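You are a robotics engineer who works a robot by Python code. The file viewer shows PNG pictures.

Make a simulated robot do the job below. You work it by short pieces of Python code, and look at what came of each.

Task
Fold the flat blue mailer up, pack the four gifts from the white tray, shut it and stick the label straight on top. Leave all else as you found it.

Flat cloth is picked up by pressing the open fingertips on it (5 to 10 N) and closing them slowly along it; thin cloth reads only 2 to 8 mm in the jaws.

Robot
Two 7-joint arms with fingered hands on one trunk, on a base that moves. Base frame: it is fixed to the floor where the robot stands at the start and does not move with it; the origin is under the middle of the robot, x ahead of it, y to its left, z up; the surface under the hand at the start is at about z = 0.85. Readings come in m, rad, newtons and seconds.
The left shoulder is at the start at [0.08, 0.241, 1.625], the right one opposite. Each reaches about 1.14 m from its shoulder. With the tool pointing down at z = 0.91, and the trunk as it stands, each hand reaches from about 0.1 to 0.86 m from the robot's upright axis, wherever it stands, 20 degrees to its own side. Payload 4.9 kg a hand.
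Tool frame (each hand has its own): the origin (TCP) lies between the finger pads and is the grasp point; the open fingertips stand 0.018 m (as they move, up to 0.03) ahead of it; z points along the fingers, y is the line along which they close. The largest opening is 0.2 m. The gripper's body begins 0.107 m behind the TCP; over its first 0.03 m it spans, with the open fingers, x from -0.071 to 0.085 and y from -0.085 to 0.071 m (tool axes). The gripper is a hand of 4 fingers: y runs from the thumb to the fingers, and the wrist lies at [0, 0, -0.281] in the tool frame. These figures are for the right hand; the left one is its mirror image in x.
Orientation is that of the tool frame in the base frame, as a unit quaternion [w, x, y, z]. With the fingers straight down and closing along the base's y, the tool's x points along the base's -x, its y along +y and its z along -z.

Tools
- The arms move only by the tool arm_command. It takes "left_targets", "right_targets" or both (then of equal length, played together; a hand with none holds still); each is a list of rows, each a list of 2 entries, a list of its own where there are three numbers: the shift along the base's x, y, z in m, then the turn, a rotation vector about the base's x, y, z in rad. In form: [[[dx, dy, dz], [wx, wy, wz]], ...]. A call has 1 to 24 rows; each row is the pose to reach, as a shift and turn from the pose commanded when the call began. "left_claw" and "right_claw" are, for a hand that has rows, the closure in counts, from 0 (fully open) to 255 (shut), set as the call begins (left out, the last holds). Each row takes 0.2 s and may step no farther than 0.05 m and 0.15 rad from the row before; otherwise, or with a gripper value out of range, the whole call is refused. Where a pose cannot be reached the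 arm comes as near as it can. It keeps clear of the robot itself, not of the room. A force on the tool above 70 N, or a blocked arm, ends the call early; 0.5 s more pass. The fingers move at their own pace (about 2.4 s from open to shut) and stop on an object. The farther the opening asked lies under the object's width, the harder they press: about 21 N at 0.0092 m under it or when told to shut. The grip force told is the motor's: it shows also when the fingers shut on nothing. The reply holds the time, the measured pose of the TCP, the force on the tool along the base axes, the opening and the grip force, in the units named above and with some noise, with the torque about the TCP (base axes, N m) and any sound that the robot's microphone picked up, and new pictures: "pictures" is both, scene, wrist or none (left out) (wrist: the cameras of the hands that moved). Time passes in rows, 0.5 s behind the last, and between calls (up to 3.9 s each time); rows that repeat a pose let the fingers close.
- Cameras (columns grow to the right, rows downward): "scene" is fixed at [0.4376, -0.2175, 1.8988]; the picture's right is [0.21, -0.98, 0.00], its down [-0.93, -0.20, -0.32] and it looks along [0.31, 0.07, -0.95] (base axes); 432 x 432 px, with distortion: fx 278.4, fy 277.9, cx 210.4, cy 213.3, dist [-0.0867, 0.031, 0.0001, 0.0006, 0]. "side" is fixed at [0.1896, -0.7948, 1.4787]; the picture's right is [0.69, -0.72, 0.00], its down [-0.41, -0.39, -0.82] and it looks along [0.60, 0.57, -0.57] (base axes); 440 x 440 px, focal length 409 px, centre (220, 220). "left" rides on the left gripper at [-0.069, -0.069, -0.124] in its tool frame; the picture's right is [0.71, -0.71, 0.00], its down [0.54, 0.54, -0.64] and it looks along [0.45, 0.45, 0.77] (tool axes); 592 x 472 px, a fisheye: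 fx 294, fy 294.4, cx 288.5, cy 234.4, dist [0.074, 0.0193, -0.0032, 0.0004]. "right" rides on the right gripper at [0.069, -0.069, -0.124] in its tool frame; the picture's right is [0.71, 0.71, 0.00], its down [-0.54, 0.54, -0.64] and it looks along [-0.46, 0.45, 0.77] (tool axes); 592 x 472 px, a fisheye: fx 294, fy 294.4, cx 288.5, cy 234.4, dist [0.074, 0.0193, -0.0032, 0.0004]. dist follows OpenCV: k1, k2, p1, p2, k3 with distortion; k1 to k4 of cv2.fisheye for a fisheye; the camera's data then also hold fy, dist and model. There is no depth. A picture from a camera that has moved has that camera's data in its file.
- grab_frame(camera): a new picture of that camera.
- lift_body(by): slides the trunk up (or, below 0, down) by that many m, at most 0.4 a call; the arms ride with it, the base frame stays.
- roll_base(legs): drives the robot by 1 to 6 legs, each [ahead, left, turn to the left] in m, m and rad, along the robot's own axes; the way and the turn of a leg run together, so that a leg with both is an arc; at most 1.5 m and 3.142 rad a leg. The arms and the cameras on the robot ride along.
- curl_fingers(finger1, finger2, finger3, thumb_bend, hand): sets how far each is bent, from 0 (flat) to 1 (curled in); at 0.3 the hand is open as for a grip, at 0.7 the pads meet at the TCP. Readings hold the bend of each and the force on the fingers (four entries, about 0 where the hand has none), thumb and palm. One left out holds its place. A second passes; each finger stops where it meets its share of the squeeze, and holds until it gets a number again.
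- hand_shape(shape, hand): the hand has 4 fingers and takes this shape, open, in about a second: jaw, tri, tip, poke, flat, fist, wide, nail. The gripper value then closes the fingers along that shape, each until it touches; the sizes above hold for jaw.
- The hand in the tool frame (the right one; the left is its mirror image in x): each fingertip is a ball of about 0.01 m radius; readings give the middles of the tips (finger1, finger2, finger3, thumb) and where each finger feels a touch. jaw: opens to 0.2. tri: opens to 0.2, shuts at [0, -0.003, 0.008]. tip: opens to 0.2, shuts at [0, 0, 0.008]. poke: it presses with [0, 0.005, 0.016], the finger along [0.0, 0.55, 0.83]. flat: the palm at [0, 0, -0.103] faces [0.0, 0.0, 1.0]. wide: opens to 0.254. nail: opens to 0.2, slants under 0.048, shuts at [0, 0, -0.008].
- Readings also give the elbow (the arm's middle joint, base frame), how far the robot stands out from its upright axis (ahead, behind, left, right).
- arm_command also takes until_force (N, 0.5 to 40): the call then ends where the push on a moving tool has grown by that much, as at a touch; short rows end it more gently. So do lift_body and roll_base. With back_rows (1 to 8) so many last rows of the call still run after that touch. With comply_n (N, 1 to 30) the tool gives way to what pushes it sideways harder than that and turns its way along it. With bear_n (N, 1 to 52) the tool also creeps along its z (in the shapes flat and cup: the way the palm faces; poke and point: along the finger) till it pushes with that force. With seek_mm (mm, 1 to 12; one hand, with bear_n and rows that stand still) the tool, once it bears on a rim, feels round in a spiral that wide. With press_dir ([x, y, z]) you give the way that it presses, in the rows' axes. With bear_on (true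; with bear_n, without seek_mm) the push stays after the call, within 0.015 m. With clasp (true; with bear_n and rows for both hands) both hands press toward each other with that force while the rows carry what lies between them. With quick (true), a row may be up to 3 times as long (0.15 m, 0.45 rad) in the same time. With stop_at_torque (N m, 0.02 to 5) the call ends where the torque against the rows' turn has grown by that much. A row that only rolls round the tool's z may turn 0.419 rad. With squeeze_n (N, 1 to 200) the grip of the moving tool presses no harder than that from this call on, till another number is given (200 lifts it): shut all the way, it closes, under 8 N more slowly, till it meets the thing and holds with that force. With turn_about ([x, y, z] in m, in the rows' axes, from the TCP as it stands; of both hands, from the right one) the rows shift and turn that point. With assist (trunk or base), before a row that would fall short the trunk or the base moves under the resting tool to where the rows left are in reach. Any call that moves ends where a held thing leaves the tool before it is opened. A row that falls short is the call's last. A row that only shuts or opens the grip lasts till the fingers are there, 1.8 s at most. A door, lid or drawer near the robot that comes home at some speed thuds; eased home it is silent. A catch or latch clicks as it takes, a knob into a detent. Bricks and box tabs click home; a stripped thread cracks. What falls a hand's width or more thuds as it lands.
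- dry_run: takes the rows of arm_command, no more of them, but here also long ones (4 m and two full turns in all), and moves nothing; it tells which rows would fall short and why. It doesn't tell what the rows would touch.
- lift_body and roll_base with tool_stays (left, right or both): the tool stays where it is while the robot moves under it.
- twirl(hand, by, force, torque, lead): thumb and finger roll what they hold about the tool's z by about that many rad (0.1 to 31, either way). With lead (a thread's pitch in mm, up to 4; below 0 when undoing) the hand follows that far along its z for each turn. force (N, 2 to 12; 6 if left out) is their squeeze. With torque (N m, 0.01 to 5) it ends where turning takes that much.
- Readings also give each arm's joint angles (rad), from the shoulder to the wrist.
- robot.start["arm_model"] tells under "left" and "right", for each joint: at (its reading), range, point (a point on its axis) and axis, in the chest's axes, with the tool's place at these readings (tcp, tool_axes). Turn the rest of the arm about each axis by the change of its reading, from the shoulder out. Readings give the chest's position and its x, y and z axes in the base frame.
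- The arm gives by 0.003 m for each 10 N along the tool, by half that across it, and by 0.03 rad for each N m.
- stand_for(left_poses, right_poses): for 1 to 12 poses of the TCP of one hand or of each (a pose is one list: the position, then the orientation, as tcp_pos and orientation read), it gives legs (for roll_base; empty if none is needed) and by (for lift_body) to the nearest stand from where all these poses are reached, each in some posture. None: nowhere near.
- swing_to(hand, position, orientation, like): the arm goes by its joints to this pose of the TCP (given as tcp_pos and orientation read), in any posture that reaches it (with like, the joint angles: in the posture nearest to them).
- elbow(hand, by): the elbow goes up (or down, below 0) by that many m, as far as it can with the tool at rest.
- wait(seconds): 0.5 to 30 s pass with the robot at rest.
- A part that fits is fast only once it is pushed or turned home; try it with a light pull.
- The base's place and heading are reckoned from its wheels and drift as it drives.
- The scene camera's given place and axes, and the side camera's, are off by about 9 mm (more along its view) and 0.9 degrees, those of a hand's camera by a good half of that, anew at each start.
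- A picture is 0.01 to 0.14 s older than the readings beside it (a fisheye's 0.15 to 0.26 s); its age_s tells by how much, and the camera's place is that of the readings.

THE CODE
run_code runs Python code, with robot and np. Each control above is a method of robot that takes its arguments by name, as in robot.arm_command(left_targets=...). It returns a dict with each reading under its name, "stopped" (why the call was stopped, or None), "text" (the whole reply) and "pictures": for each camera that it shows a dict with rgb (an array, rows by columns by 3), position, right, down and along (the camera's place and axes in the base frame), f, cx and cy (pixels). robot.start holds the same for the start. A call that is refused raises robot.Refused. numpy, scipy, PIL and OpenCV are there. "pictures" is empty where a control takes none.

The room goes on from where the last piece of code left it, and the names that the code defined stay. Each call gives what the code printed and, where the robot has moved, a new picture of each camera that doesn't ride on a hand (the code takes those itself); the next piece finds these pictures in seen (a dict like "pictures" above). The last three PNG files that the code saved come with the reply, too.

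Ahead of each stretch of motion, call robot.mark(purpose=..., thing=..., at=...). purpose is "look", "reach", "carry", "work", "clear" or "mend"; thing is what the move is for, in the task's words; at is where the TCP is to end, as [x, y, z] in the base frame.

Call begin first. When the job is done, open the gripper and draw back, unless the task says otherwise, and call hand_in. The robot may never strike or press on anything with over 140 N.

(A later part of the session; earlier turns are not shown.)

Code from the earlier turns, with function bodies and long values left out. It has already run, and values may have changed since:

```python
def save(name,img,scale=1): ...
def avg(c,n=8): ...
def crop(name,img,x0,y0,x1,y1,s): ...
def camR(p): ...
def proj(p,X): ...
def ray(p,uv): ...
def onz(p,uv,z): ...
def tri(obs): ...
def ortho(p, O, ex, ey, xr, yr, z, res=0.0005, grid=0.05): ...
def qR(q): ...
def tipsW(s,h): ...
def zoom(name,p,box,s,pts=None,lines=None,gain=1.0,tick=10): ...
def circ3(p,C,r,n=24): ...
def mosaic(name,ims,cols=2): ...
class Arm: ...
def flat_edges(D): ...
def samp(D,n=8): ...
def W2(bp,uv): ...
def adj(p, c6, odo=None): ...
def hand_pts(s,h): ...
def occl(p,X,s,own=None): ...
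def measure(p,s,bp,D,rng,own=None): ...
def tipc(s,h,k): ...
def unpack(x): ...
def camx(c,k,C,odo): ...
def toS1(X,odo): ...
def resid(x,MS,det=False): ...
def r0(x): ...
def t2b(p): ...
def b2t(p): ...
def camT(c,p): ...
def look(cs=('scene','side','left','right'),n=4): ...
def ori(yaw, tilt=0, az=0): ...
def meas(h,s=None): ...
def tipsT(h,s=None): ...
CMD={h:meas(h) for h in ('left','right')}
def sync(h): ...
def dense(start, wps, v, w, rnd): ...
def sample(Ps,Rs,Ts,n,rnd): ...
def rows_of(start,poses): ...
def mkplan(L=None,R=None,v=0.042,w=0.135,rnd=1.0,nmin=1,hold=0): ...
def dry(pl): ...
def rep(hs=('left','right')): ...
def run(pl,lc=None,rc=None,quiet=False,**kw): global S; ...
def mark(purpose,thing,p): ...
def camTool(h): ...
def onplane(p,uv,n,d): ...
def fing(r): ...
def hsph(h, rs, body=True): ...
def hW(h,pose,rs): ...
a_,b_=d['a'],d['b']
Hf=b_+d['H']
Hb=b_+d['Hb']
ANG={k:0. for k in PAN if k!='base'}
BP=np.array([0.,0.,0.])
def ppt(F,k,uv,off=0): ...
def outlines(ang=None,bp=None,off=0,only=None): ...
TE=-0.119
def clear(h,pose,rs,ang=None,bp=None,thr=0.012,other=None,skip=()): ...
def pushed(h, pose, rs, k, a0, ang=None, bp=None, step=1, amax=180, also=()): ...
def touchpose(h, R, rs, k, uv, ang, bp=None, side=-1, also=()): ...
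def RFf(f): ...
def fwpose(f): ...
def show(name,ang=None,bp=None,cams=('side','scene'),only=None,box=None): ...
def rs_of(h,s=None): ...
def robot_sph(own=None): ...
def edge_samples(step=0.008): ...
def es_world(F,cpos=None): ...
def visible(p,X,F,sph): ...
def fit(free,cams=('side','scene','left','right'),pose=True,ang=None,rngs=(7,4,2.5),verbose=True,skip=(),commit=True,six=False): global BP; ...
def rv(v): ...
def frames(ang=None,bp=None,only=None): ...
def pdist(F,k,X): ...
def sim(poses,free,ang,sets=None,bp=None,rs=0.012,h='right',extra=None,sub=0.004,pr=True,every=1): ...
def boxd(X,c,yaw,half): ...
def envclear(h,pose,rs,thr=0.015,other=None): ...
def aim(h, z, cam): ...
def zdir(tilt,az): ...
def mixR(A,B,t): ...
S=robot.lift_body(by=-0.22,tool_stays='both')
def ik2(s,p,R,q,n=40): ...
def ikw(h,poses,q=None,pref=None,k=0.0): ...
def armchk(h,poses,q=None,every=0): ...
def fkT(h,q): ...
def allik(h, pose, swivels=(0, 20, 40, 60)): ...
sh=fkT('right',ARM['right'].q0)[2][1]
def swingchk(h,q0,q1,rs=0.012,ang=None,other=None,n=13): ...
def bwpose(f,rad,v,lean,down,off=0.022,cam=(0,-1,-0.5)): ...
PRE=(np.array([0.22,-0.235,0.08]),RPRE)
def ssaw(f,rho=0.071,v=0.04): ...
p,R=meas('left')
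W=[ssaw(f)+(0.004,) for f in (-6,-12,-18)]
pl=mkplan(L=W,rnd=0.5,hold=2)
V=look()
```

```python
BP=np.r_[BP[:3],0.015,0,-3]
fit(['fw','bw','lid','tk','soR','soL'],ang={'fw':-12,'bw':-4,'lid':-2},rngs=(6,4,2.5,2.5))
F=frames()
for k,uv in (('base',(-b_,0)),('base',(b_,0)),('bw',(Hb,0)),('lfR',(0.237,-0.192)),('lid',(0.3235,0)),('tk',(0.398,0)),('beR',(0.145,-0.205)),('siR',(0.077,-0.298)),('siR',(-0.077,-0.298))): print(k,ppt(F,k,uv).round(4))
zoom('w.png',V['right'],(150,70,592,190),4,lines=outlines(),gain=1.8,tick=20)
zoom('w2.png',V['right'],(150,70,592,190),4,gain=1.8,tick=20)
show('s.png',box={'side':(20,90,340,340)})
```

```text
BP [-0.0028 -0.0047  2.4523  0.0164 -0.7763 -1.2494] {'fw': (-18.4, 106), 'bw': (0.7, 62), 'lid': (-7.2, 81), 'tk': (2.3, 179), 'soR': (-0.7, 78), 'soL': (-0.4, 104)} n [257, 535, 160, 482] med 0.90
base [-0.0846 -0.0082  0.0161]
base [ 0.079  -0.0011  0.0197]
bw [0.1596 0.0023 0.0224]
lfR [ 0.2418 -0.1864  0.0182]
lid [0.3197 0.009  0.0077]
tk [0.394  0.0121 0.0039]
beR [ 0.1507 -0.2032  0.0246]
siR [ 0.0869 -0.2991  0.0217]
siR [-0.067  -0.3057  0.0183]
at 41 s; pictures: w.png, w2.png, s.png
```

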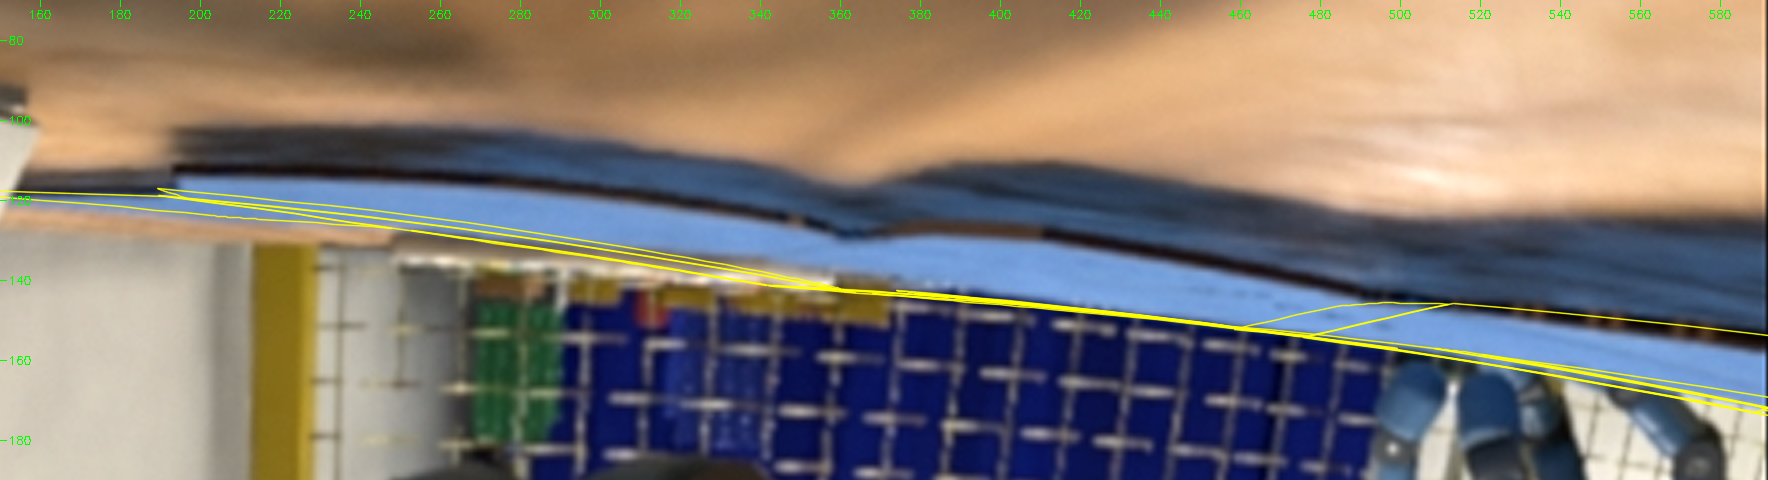

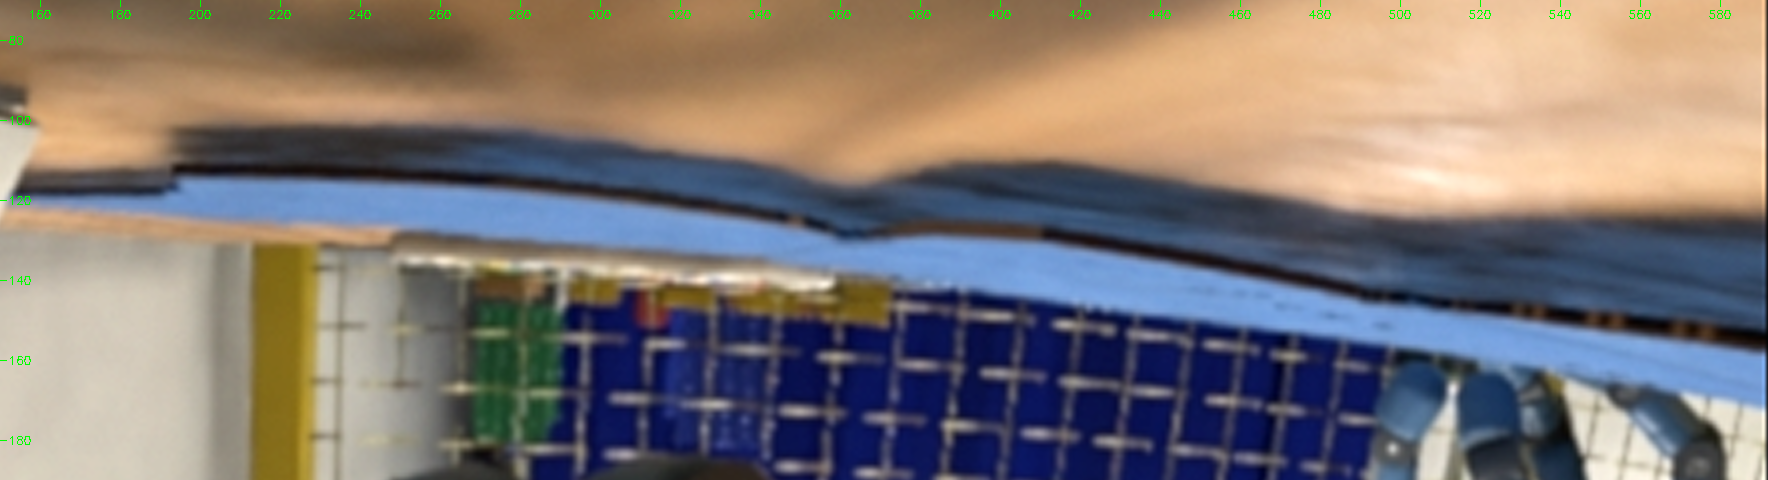

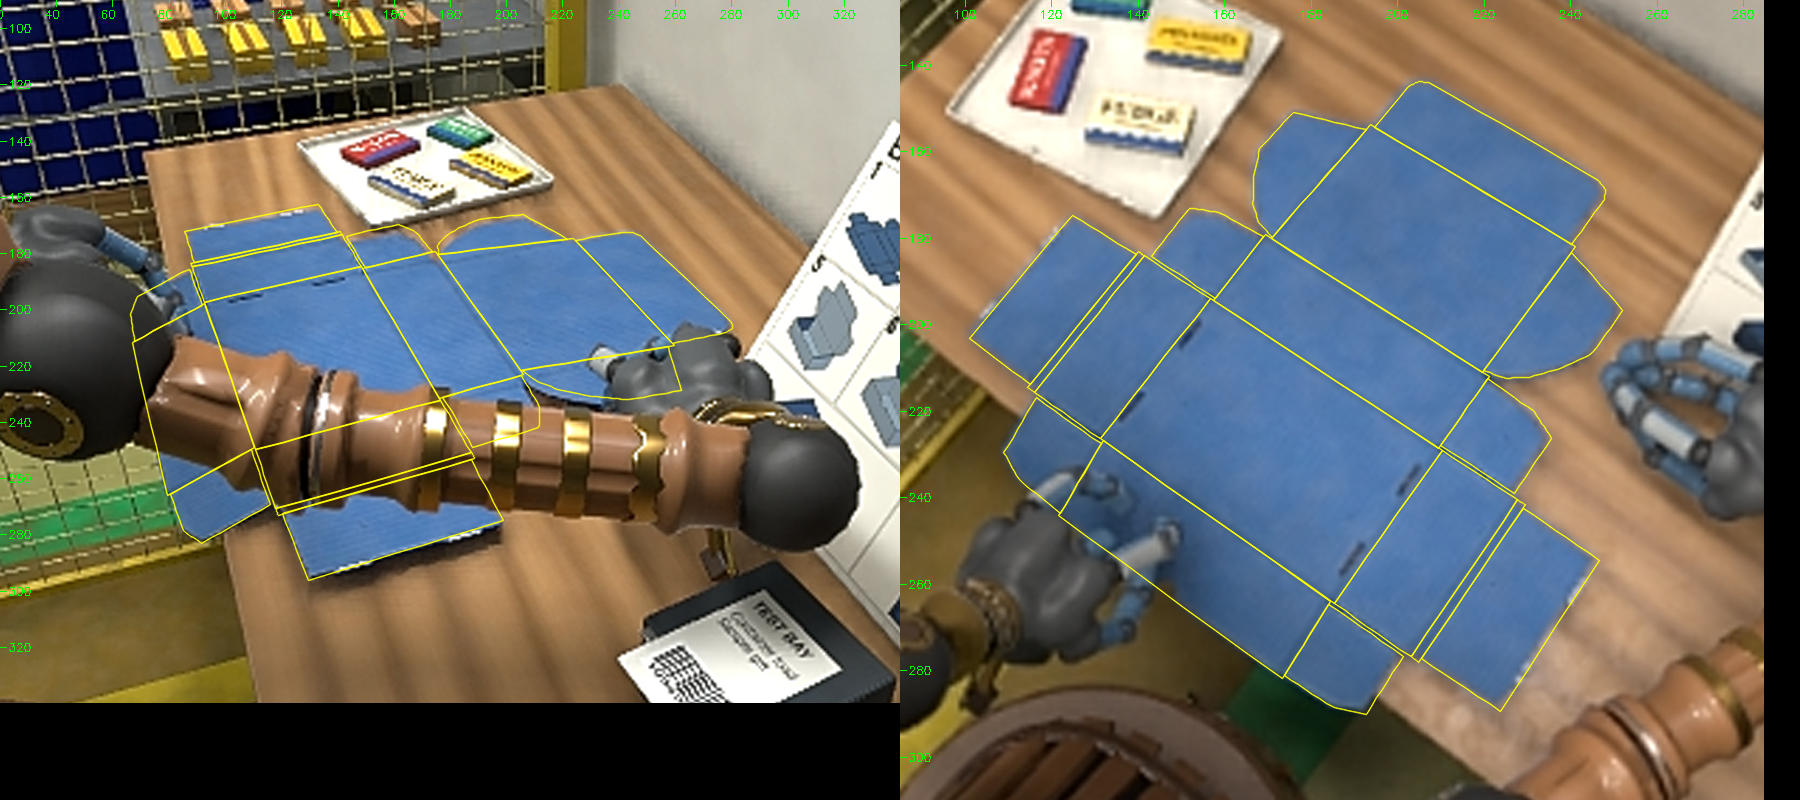

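```python
BP=BP[:3].copy(); ANG.update({k:0. for k in ANG})
sync('left')
RP=aim('left',zdir(72,-40),(0,0,-1)); Ra=CMD['left'][1]
W=[((-0.150,0.04,0.062),mixR(Ra,RP,0.12),0.02),((-0.19,0.05,0.06),mixR(Ra,RP,0.5)),((-0.195,0.055,0.04),RP)]
pl=mkplan(L=W); 
ext=[(np.array([-0.14,0.01,0.02]),RP),(np.array([-0.13,0.01,0.12]),RP),(np.array([-0.10,0.01,0.24]),RP)]
dry({'left':pl['left']+ext}); armchk('left',pl['left']+ext,every=2)
for p,R in pl['left']: print(p.round(3),clear('left',(p,R),0.04,{'fw':20}))
```

```text
12 rows: left hand would fall short: row 3, 4, 5, 6, 7, 8, 9, 10, 11, 12 (row 3: joint 3 at its end (1 is at the shoulder); short by 0.004 m and 0.035 rad; another posture of the arm reaches the last pose; with assist the robot looks for a place from which the rows are in reach)
left fingertips at the last pose, as now bent (base frame): [[0.597, 0.049, 1.066], [0.603, 0.037, 1.105], [0.64, 0.055, 1.104], [0.635, 0.067, 1.065]]
left forearm-trunk 0.234 ik err 0.3259 last q [ 1.31  1.15 -2.52  2.55 -0.63 -0.8   0.57] elbow [-0.36  0.59  0.39] max|v| 0.60 min elbow w 0.28
   [ 0.98  0.83 -2.48  2.34 -0.19 -1.67  0.84] [-0.29  0.46  0.28] [-0.32  0.04  0.26] 0.0
   [ 0.93  0.95 -2.57  2.4  -0.34 -1.61  0.94] [-0.26  0.48  0.32] [-0.35  0.07  0.27] 0.0212
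   [ 0.93  1.08 -2.57  2.43 -0.67 -1.5   1.05] [-0.24  0.51  0.36] [-0.32  0.11  0.27] 0.1741
   [ 1.21  1.14 -2.57  2.4  -1.08 -1.2   1.02] [-0.33  0.57  0.39] [-0.29  0.18  0.27] 0.3028
   [ 1.6   1.13 -2.57  2.28 -1.49 -0.69  1.09] [-0.48  0.6   0.38] [-0.28  0.27  0.22] 0.3108
   [ 1.48  1.02 -2.57  2.33 -0.99 -0.65  0.72] [-0.43  0.57  0.34] [-0.28  0.2   0.24] 0.1235
[-0.147  0.04   0.042] {'fw': (-4, 'th tip')}
[-0.152  0.041  0.056] {'fw': (-10, 'th tip')}
[-0.162  0.043  0.061] {'fw': (-3, 'th tip')}
[-0.175  0.046  0.061] {'fw': (4, 'th tip')}
[-0.186  0.049  0.059] {'fw': (9, 'th tip')}
[-0.191  0.051  0.055] {'fw': (10, 'th tip')}
[-0.192  0.052  0.05 ] {'fw': (8, 'th tip')}
[-0.194  0.054  0.045] {'fw': (8, 'th tip')}
[-0.195  0.055  0.04 ] {'fw': (9, 'th tip')}
at 41 s; pictures: scene, side
```

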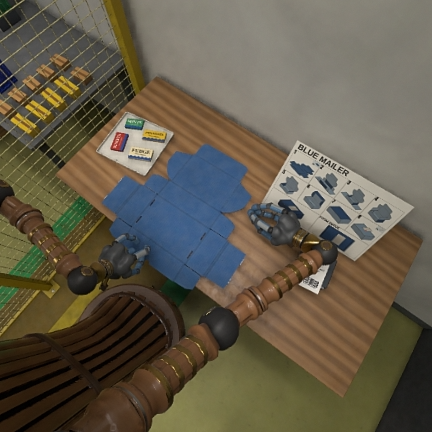

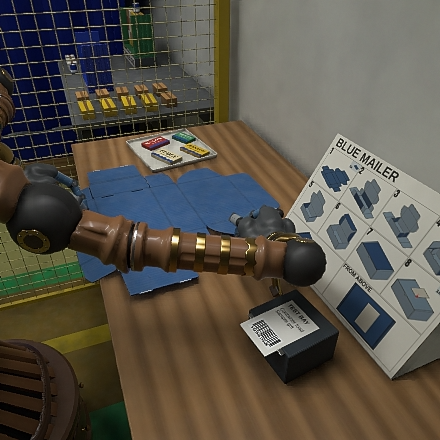

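```python
RS=aim('left',zdir(30,-15),(-1,0.27,0))
W=[((-0.148,0.04,0.06),mixR(Ra,RS,0.7),0.02),((-0.178,0.04,0.058),RS,0.02)]
pl=mkplan(L=W,rnd=0.5)
ext=[(np.array([-0.178,0.035,-0.012]),RS),(np.array([-0.14,0.03,-0.012]),RS),(np.array([-0.135,0.03,0.06]),RS),(np.array([-0.12,0.03,0.15]),RS),(np.array([-0.09,0.03,0.24]),RS)]
dry({'left':pl['left']+ext}); armchk('left',pl['left']+ext,every=1);
```

```text
9 rows: left hand would fall short: row 9 (row 9: joint 4 at its end (1 is at the shoulder); short by 0.049 m and 0.0 rad; the last pose is in reach with the trunk moved by 0.05 m; with assist the robot looks for a place from which the rows are in reach)
left fingertips at the last pose, as now bent (base frame): [[0.609, 0.066, 1.07], [0.636, 0.043, 1.091], [0.663, 0.075, 1.091], [0.635, 0.098, 1.07]]
left forearm-trunk 0.262 ik err 0.0098 last q [ 0.82  1.   -1.8   2.57  0.53 -1.83  0.5 ] elbow [-0.2   0.46  0.36] max|v| 0.49 min elbow w 0.29
   [ 0.98  0.85 -2.43  2.35 -0.08 -1.64  0.77] [-0.29  0.46  0.29] [-0.3   0.05  0.27] 0.0
   [ 0.98  0.9  -2.41  2.4  -0.   -1.6   0.7 ] [-0.28  0.48  0.3 ] [-0.3   0.06  0.29] 0.0
   [ 0.98  0.93 -2.42  2.43  0.02 -1.57  0.68] [-0.27  0.48  0.31] [-0.3   0.07  0.3 ] 0.0
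   [ 0.99  0.95 -2.45  2.45  0.03 -1.55  0.67] [-0.27  0.49  0.32] [-0.31  0.08  0.3 ] 0.0
   [ 0.98  0.91 -2.53  2.29 -0.05 -1.43  0.71] [-0.28  0.48  0.3 ] [-0.31  0.07  0.23] 0.0
   [ 0.96  0.92 -2.44  2.24  0.02 -1.39  0.66] [-0.27  0.47  0.31] [-0.28  0.07  0.23] 0.0
   [ 0.95  0.96 -2.34  2.39  0.12 -1.51  0.62] [-0.26  0.48  0.32] [-0.27  0.07  0.3 ] 0.0
   [ 0.91  0.98 -2.12  2.53  0.29 -1.68  0.56] [-0.24  0.48  0.34] [-0.26  0.07  0.39] 0.0
   [ 0.82  1.   -1.8   2.57  0.53 -1.83  0.5 ] [-0.2   0.46  0.36] [-0.22  0.06  0.48] 0.0098
at 41 s; pictures: scene, side
```

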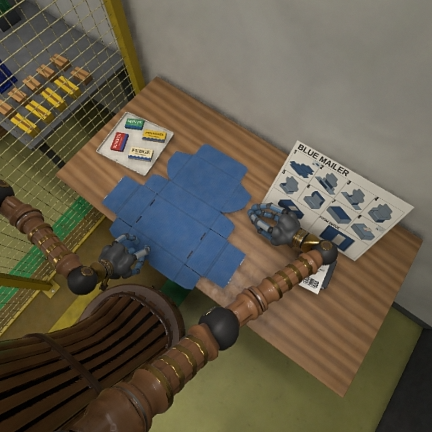

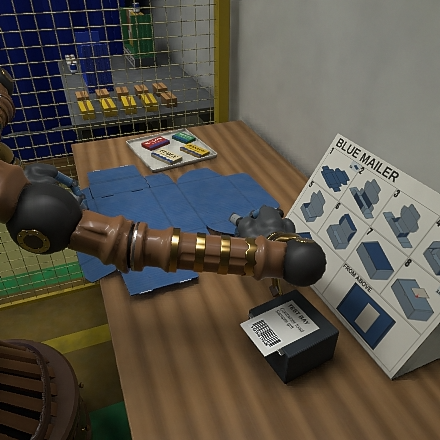

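```python
mark('reach','front wall of the mailer, to lift it',W[-1][0])
run(pl)
V=look(); fit(['fw'],ang={'fw':12},rngs=(9,5,2.5))
mosaic('w.png',[zoom(None,V['left'],(0,0,592,472),1.4,tick=50,lines=outlines(only=['fw','feL','feR'])),zoom(None,V['right'],(0,0,592,472),1.4,tick=50,gain=1.3)])
```

```text
L p [-0.1774  0.0408  0.0572] z [ 0.48 -0.13 -0.87] F [-0.8  0.5 -0.1] w 0.0402 g 0.1 ff [0.1, 0.0, 0.0, 0.1, 0.0, 0.1] q [0.98, 0.96, -2.46, 2.45, 0.02, -1.56, 0.68]
t 42.0 stopped: None ["left joints allow a turn about the tool's z of: [4.363, -2.618]"]
BP [-4.0000e-04 -3.0000e-03  2.5648e+00] {'fw': (12.8, 100)} n [247, 540, 118, 411] med 1.15
at 42 s; pictures: scene, side, w.png
```

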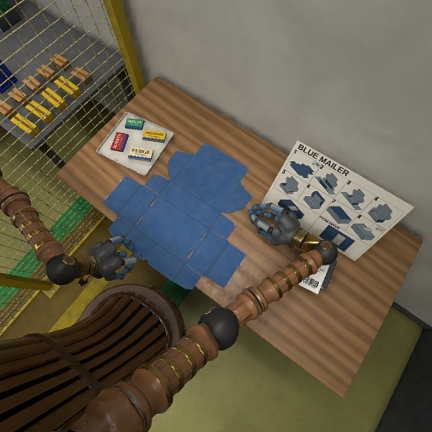

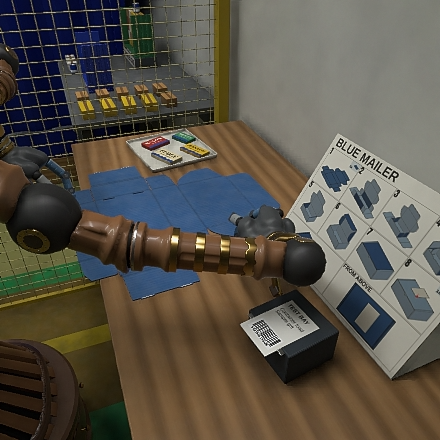

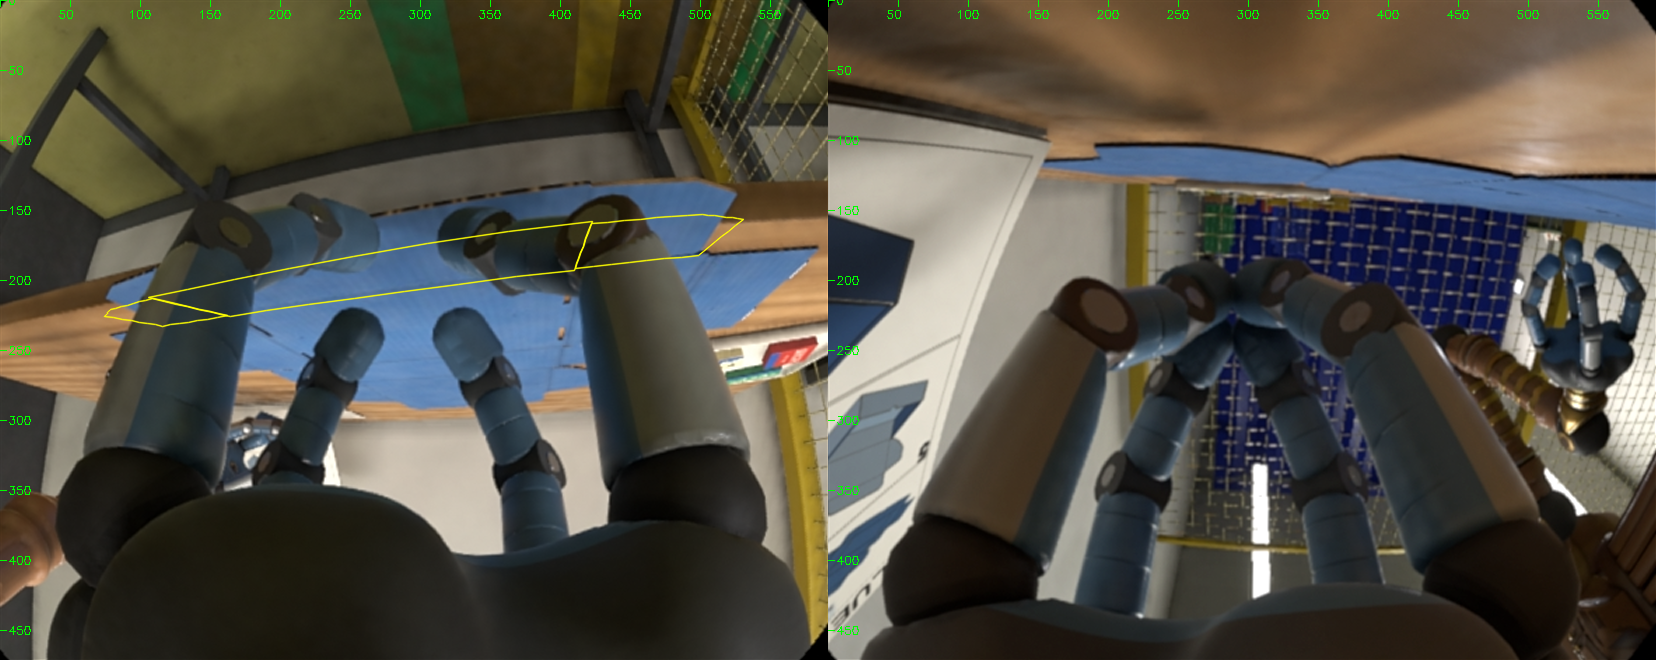

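```python
fit(['fw'],ang={'fw':0},rngs=(4,2.5)); sync('left')
RSC=[0.02,0.11,0.11,0.02]
def tiploc(h,rs,ks):
    m=1 if h=='right' else -1; Ds=np.array([[m,0],[0,1],[-m,0],[0,-1]]); return np.mean([np.r_[Ds[k]*rs[k],0.008] for k in ks],0)
for tilt,az,v in ((35,-10,0.0),(35,-15,0.03),(33,-10,-0.03),(35,-20,0.0)):
    RS=aim('left',zdir(tilt,az),(-1,-np.tan(np.radians(az)),0)); off=RS@tiploc('left',RSC,(0,3)); e0=BP[0]-Hf-v*np.radians(BP[2])
    Pq=[(e0-0.022,v,0.01),(e0-0.018,v,-0.028),(e0+0.021,v,-0.029)]+[(e0+0.023+0.562*(1-np.cos(a)),v,-0.018+0.562*np.sin(a)) for a in np.radians([0,8,16,22])]
    ext=[(np.array(q)-off,RS) for q in Pq]
    print(tilt,az,v,robot.dry_run(left_targets=rows_of(CMD['left'],ext))['text'].split('\n')[0]); print([clear('left',e,RSC) for e in ext[:3]])
```

```text
BP [-3.0000e-04 -2.8000e-03  2.5676e+00] {'fw': (0.2, 119)} n [254, 543, 143, 414] med 1.01
35 -10 0.0 every row is in reach
[{'fw': (7, 'th tip')}, {'base': (11, 'f3 tip'), 'fw': (10, 'f2 tip')}, {'base': (9, 'f3 tip'), 'fw': (0, 'th mid'), 'table': (9, 'th tip')}]
35 -15 0.03 left hand would fall short: row 2, 7 (row 2: joint 3 at its end (1 is at the shoulder); short by 0.022 m and 0.0 rad; the last pose is in reach with the trunk moved by 0.05 m; with assist the robot looks for a place from which the rows are in reach)
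[{'fw': (6, 'th tip')}, {'base': (10, 'f3 tip'), 'fw': (10, 'f2 tip')}, {'base': (9, 'f3 tip'), 'fw': (-2, 'th mid'), 'table': (9, 'th tip')}]
33 -10 -0.03 every row is in reach
[{'fw': (7, 'th tip')}, {'base': (8, 'f3 tip'), 'fw': (7, 'f2 tip'), 'table': (10, 'f2 tip')}, {'base': (6, 'f3 tip'), 'fw': (-1, 'th mid'), 'feR': (10, 'f2 tip'), 'table': (7, 'th tip')}]
35 -20 0.0 every row is in reach
[{'fw': (5, 'th tip')}, {'base': (10, 'f3 tip'), 'fw': (10, 'f2 tip')}, {'base': (9, 'f3 tip'), 'fw': (-4, 'th mid'), 'table': (6, 'th tip')}]
at 42 s; pictures: scene, side
```

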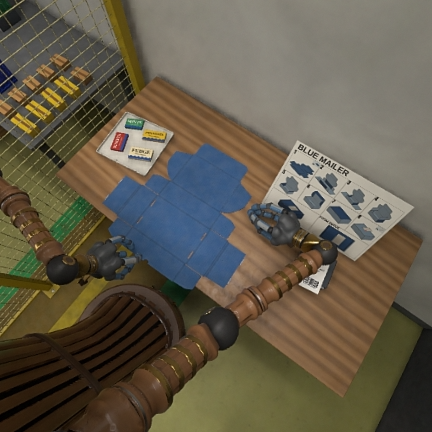

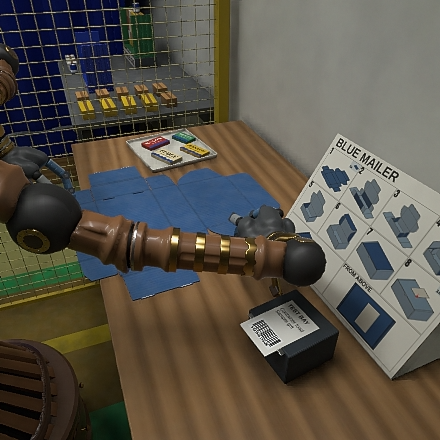

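```python
mark('reach','front wall of the mailer, to lift it',(-0.135,-0.035,0.0))
S=robot.curl_fingers(hand='left',finger1=0.66,finger2=0.3,finger3=0.3,thumb_bend=0.66); rep(('left',)); print(S['left_fingertips'],S['left_bend'])
```

```text
L p [-0.1775  0.0407  0.0584] z [ 0.48 -0.13 -0.87] F [0.2 0.5 0.2] w 0.0135 g 0.0 ff [0.0, 0.0, 0.0, 0.1, 0.1, 0.0] q [0.98, 0.96, -2.46, 2.46, 0.02, -1.56, 0.68]
t 44.0 stopped: None []
[[-0.0194, 0.0001, 0.0073], [-0.0001, 0.0969, 0.0117], [0.097, -0.0003, 0.0119], [0.0006, -0.0196, 0.0082]] [0.66, 0.35, 0.35, 0.66]
at 44 s; pictures: scene, side
```

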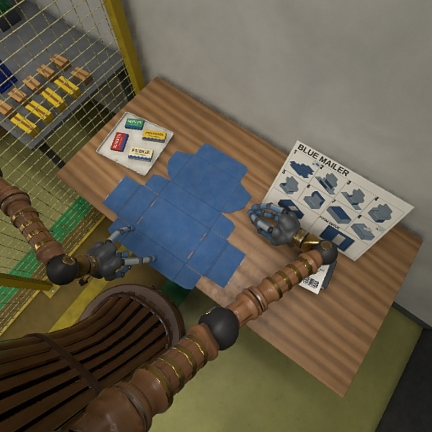

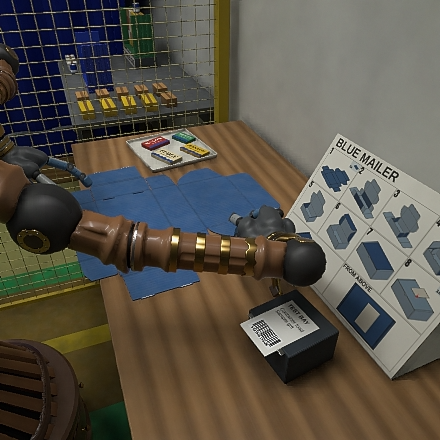

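```python
sync('left')
tilt,az,v=35,-10,-0.035
RS=aim('left',zdir(tilt,az),(-1,-np.tan(np.radians(az)),0)); off=RS@tiploc('left',RSC,(0,3)); e0=BP[0]-Hf-v*np.radians(BP[2])
Pq=[(e0-0.024,v+0.005,0.012,0.03),(e0-0.020,v,-0.026,0.02),(e0+0.020,v,-0.028,0.012)]+[(e0+0.022+0.562*(1-np.cos(a)),v,-0.018+0.562*np.sin(a),0.02) for a in np.radians([0,5,10,15,20,23])]
W=[(np.array(q[:3])-off,RS,q[3]) for q in Pq]
pl=mkplan(L=W,rnd=0.5); dry(pl); armchk('left',pl['left'])
r=robot.dry_run(left_targets=rows_of(CMD['left'],pl['left'][-24:]))
if 'every row' in r['text']:
    mark('work','lift the front of the mailer',W[-1][0])
    run(pl); print(S.get('left_touch'))
    V=look()
    mosaic('w.png',[zoom(None,V['left'],(0,0,592,472),1.4,tick=50),zoom(None,V['right'],(0,0,592,472),1.4,tick=50,gain=1.3)])
    show('s.png',box={'side':(20,60,340,340)},only=[])
```

```text
20 rows: every row is in reach
left fingertips at the last pose, as now bent (base frame): [[0.593, 0.004, 1.049], [0.619, -0.081, 1.093], [0.697, 0.032, 1.093], [0.609, 0.027, 1.049]]
left forearm-trunk 0.221 ik err 0.0002 last q [ 0.67  0.73 -1.8   2.48  0.18 -1.96  0.44] elbow [-0.23  0.36  0.27] max|v| 0.46 min elbow w 0.25
L p [-0.0853 -0.0349  0.2153] z [ 0.56 -0.1  -0.82] F [-0.1  0.6 -0.3] w 0.0145 g 0.8 ff [0.0, 0.0, 0.1, 0.0, 0.5, 0.1] q [0.67, 0.74, -1.81, 2.49, 0.18, -1.97, 0.44]
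t 48.5 stopped: None ["left joints allow a turn about the tool's z of: [4.887, -3.316]"]
[None, None, None, [0.0068, -0.0228, -0.0049]]
at 49 s; pictures: scene, side, w.png, s.png
```

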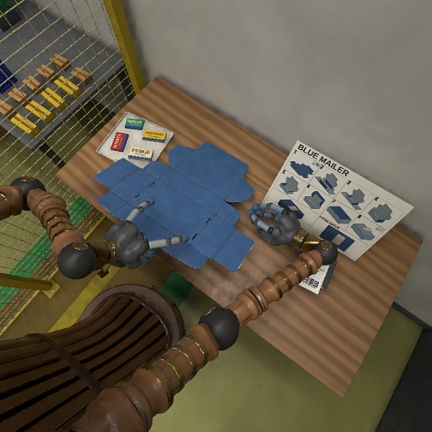

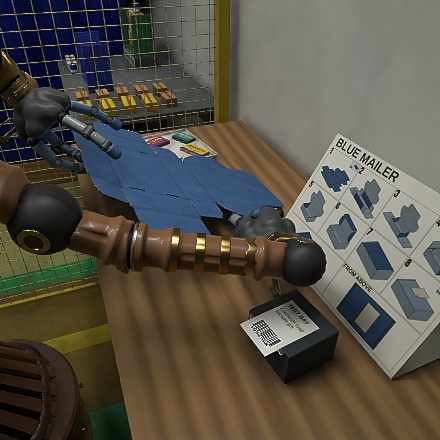

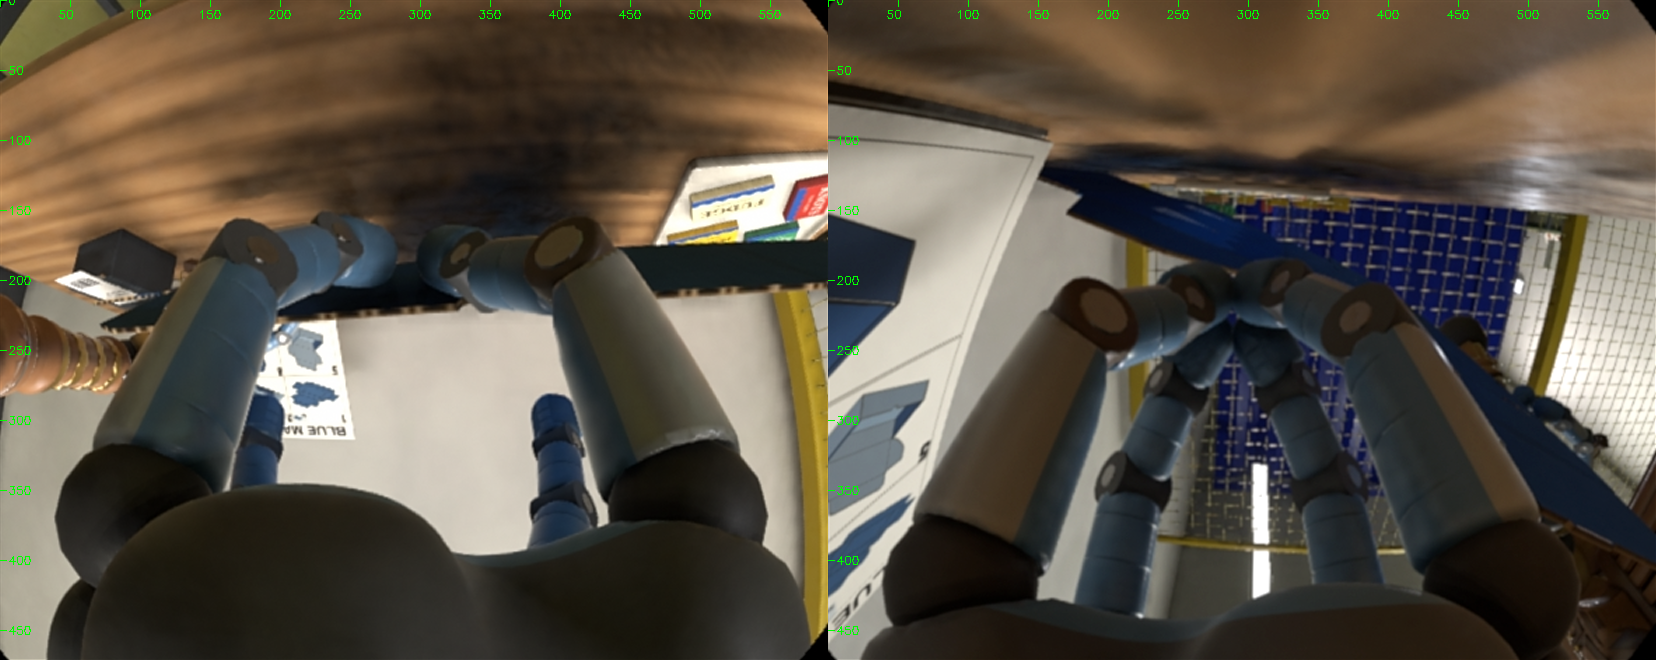

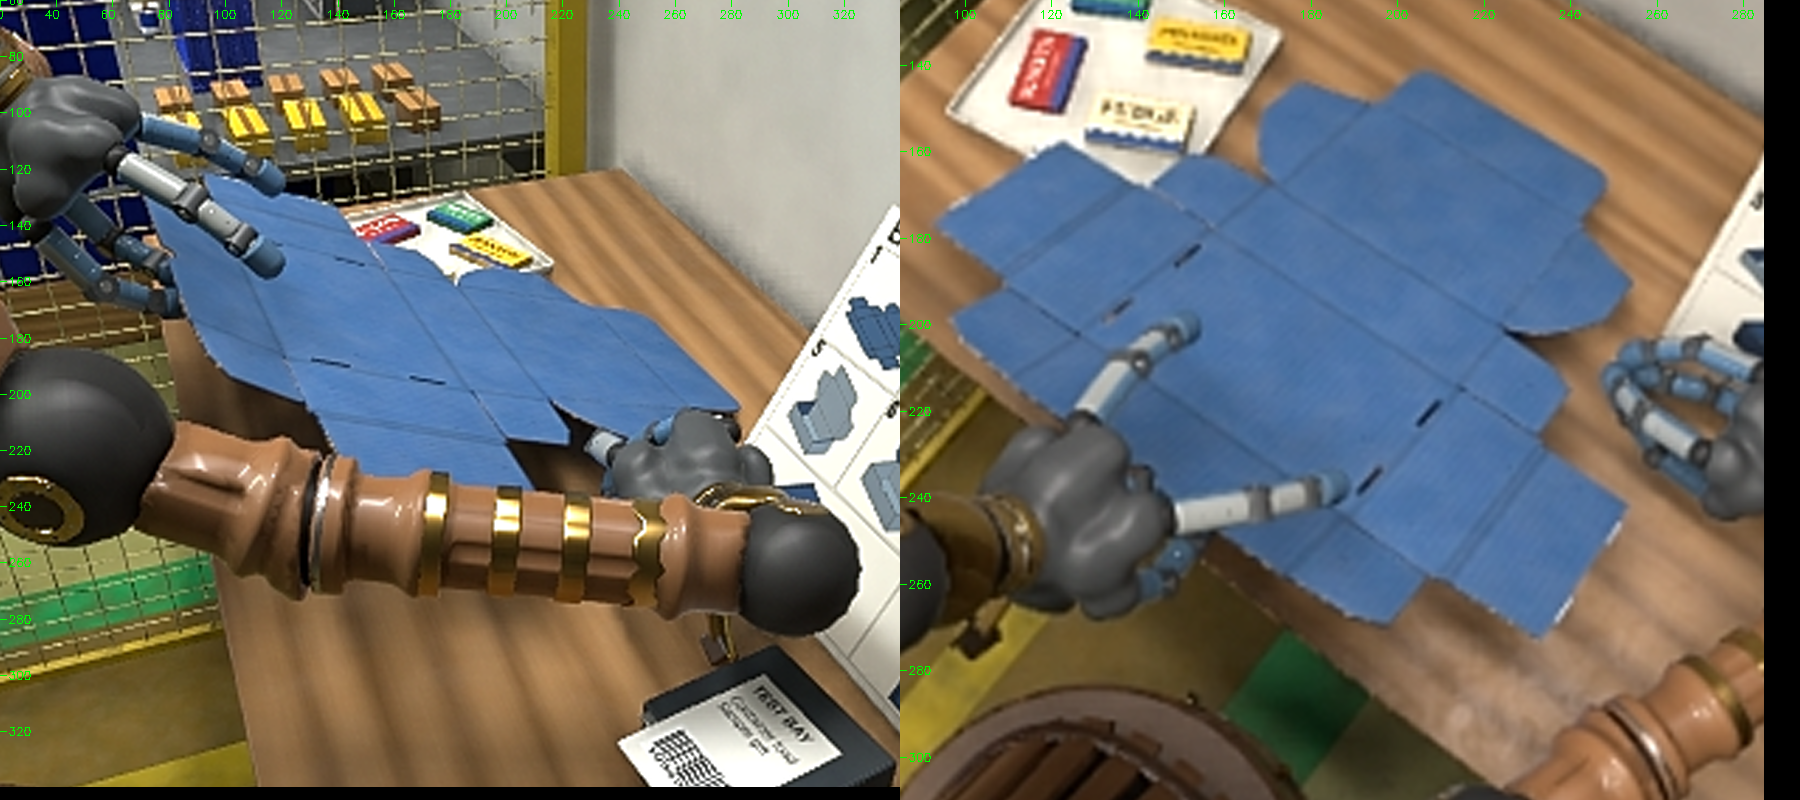

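```python
BP=np.array([0.04,-0.002,2.5,0.14,0,23.])
fit(['fw','bw','lid','tk'],cams=('side','scene'),ang={'fw':5,'bw':3,'lid':2},rngs=(7,5,3,2.5))
F=frames()
for k,uv in (('fw',(-Hf,0)),('base',(-b_,0)),('base',(b_,-0.13)),('bw',(Hb,-0.125)),('lfR',(0.183,-0.158)),('lfR',(0.237,-0.192)),('lid',(0.3235,0)),('tk',(0.398,0)),('beR',(0.145,-0.205)),('beR',(0.085,-0.205)),('siR',(0.077,-0.298))): print(k,ppt(F,k,uv).round(4))
zoom('w.png',V['right'],(100,70,592,400),3,lines=outlines(),gain=1.8,tick=20)
show('s.png',box={'side':(20,60,340,340)})
```

```text
BP [ 3.67000e-02 -9.00000e-04  2.59670e+00  1.39300e-01 -1.61700e-01
  2.40746e+01] {'fw': (10.7, 79), 'bw': (1.9, 54), 'lid': (3.3, 55), 'tk': (-1.4, 98)} n [364, 534] med 0.54
fw [-0.1044 -0.0071  0.2203]
base [-0.038  -0.0042  0.1742]
base [ 0.1173 -0.1274  0.1077]
bw [ 0.1918 -0.1191  0.0773]
lfR [ 0.2126 -0.1512  0.0708]
lfR [ 0.2652 -0.1828  0.0534]
lid [0.3381 0.0127 0.0249]
tk [ 0.408   0.0158 -0.0008]
beR [ 0.1792 -0.1997  0.0841]
beR [ 0.1236 -0.2022  0.1068]
siR [ 0.1206 -0.2954  0.1102]
at 49 s; pictures: w.png, s.png
```

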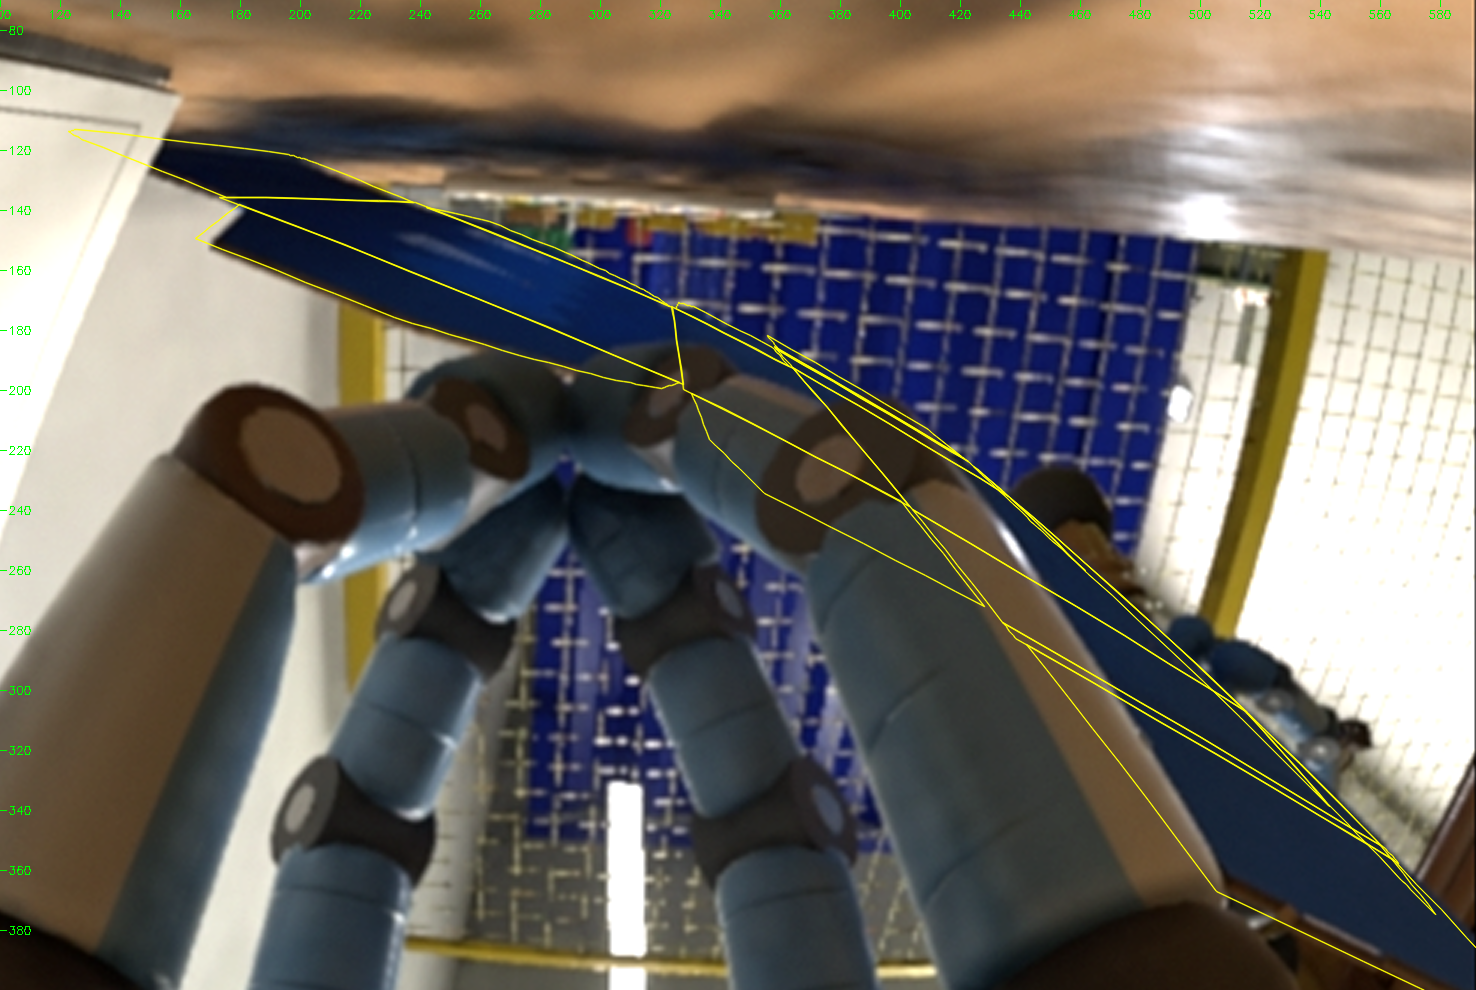

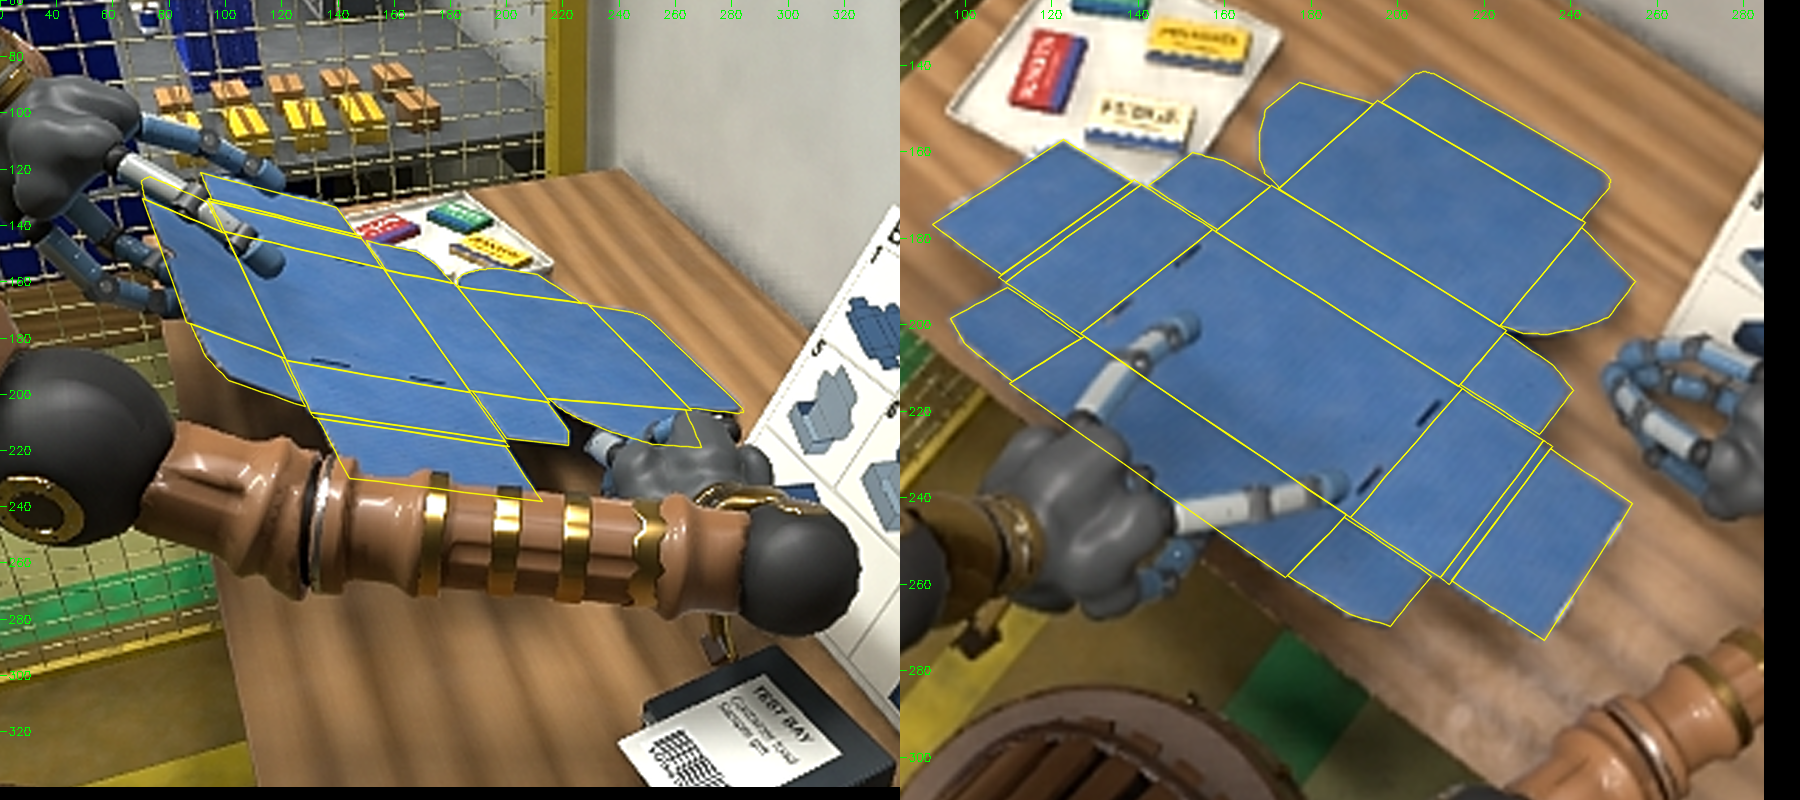

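```python
def minclear(h,pose,rs,F,ks,tab=True):
    L=hW(h,pose,rs); c=min((pdist(F,k,L[:,:3])-L[:,3]).min() for k in ks)
    return min(c,(L[:,2]-L[:,3]).min()) if tab else c
F=frames(); best=[]
for rad in (0.14,0.16):
  c0=ppt(F,'lid',(b_+rad,-0.118))
  for r in (0.035,0.045,0.055):
    for tilt in (62,68,74):
      for roll in (0,9,18):
        for dw in (0,0.004,0.008,0.012):
            Q=aim('right',zdir(tilt,76),(np.sin(np.radians(roll)),0,np.cos(np.radians(roll))))
            c=min(minclear('right',(c0+[0,-dv,dw]-0.008*Q[:,2],Q),r,F,('lid','lfR','beR','bw','siR')) for dv in (0,0.02,0.04,0.06,0.075))
            best.append((round(c,4),rad,r,tilt,roll,dw,np.linalg.norm(c0+[0,0,dw]-0.289*Q[:,2]-sh).round(3)))
best.sort(reverse=True); 
for rad in (0.14,0.16): print([b for b in best if b[1]==rad][:5])
```

```text
[(np.float64(0.007), 0.14, 0.055, 74, 9, 0.008, np.float64(0.81)), (np.float64(0.0067), 0.14, 0.045, 74, 9, 0.004, np.float64(0.812)), (np.float64(0.0064), 0.14, 0.055, 74, 0, 0.004, np.float64(0.812)), (np.float64(0.0057), 0.14, 0.055, 68, 0, 0, np.float64(0.799)), (np.float64(0.0056), 0.14, 0.035, 74, 9, 0, np.float64(0.814))]
[(np.float64(0.0079), 0.16, 0.045, 68, 9, 0.004, np.float64(0.816)), (np.float64(0.0062), 0.16, 0.055, 68, 9, 0.008, np.float64(0.814)), (np.float64(0.0052), 0.16, 0.055, 74, 9, 0.012, np.float64(0.826)), (np.float64(0.0048), 0.16, 0.055, 74, 0, 0.004, np.float64(0.831)), (np.float64(0.0048), 0.16, 0.035, 68, 9, 0, np.float64(0.818))]
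at 49 s; pictures: none, as the robot has not moved
```

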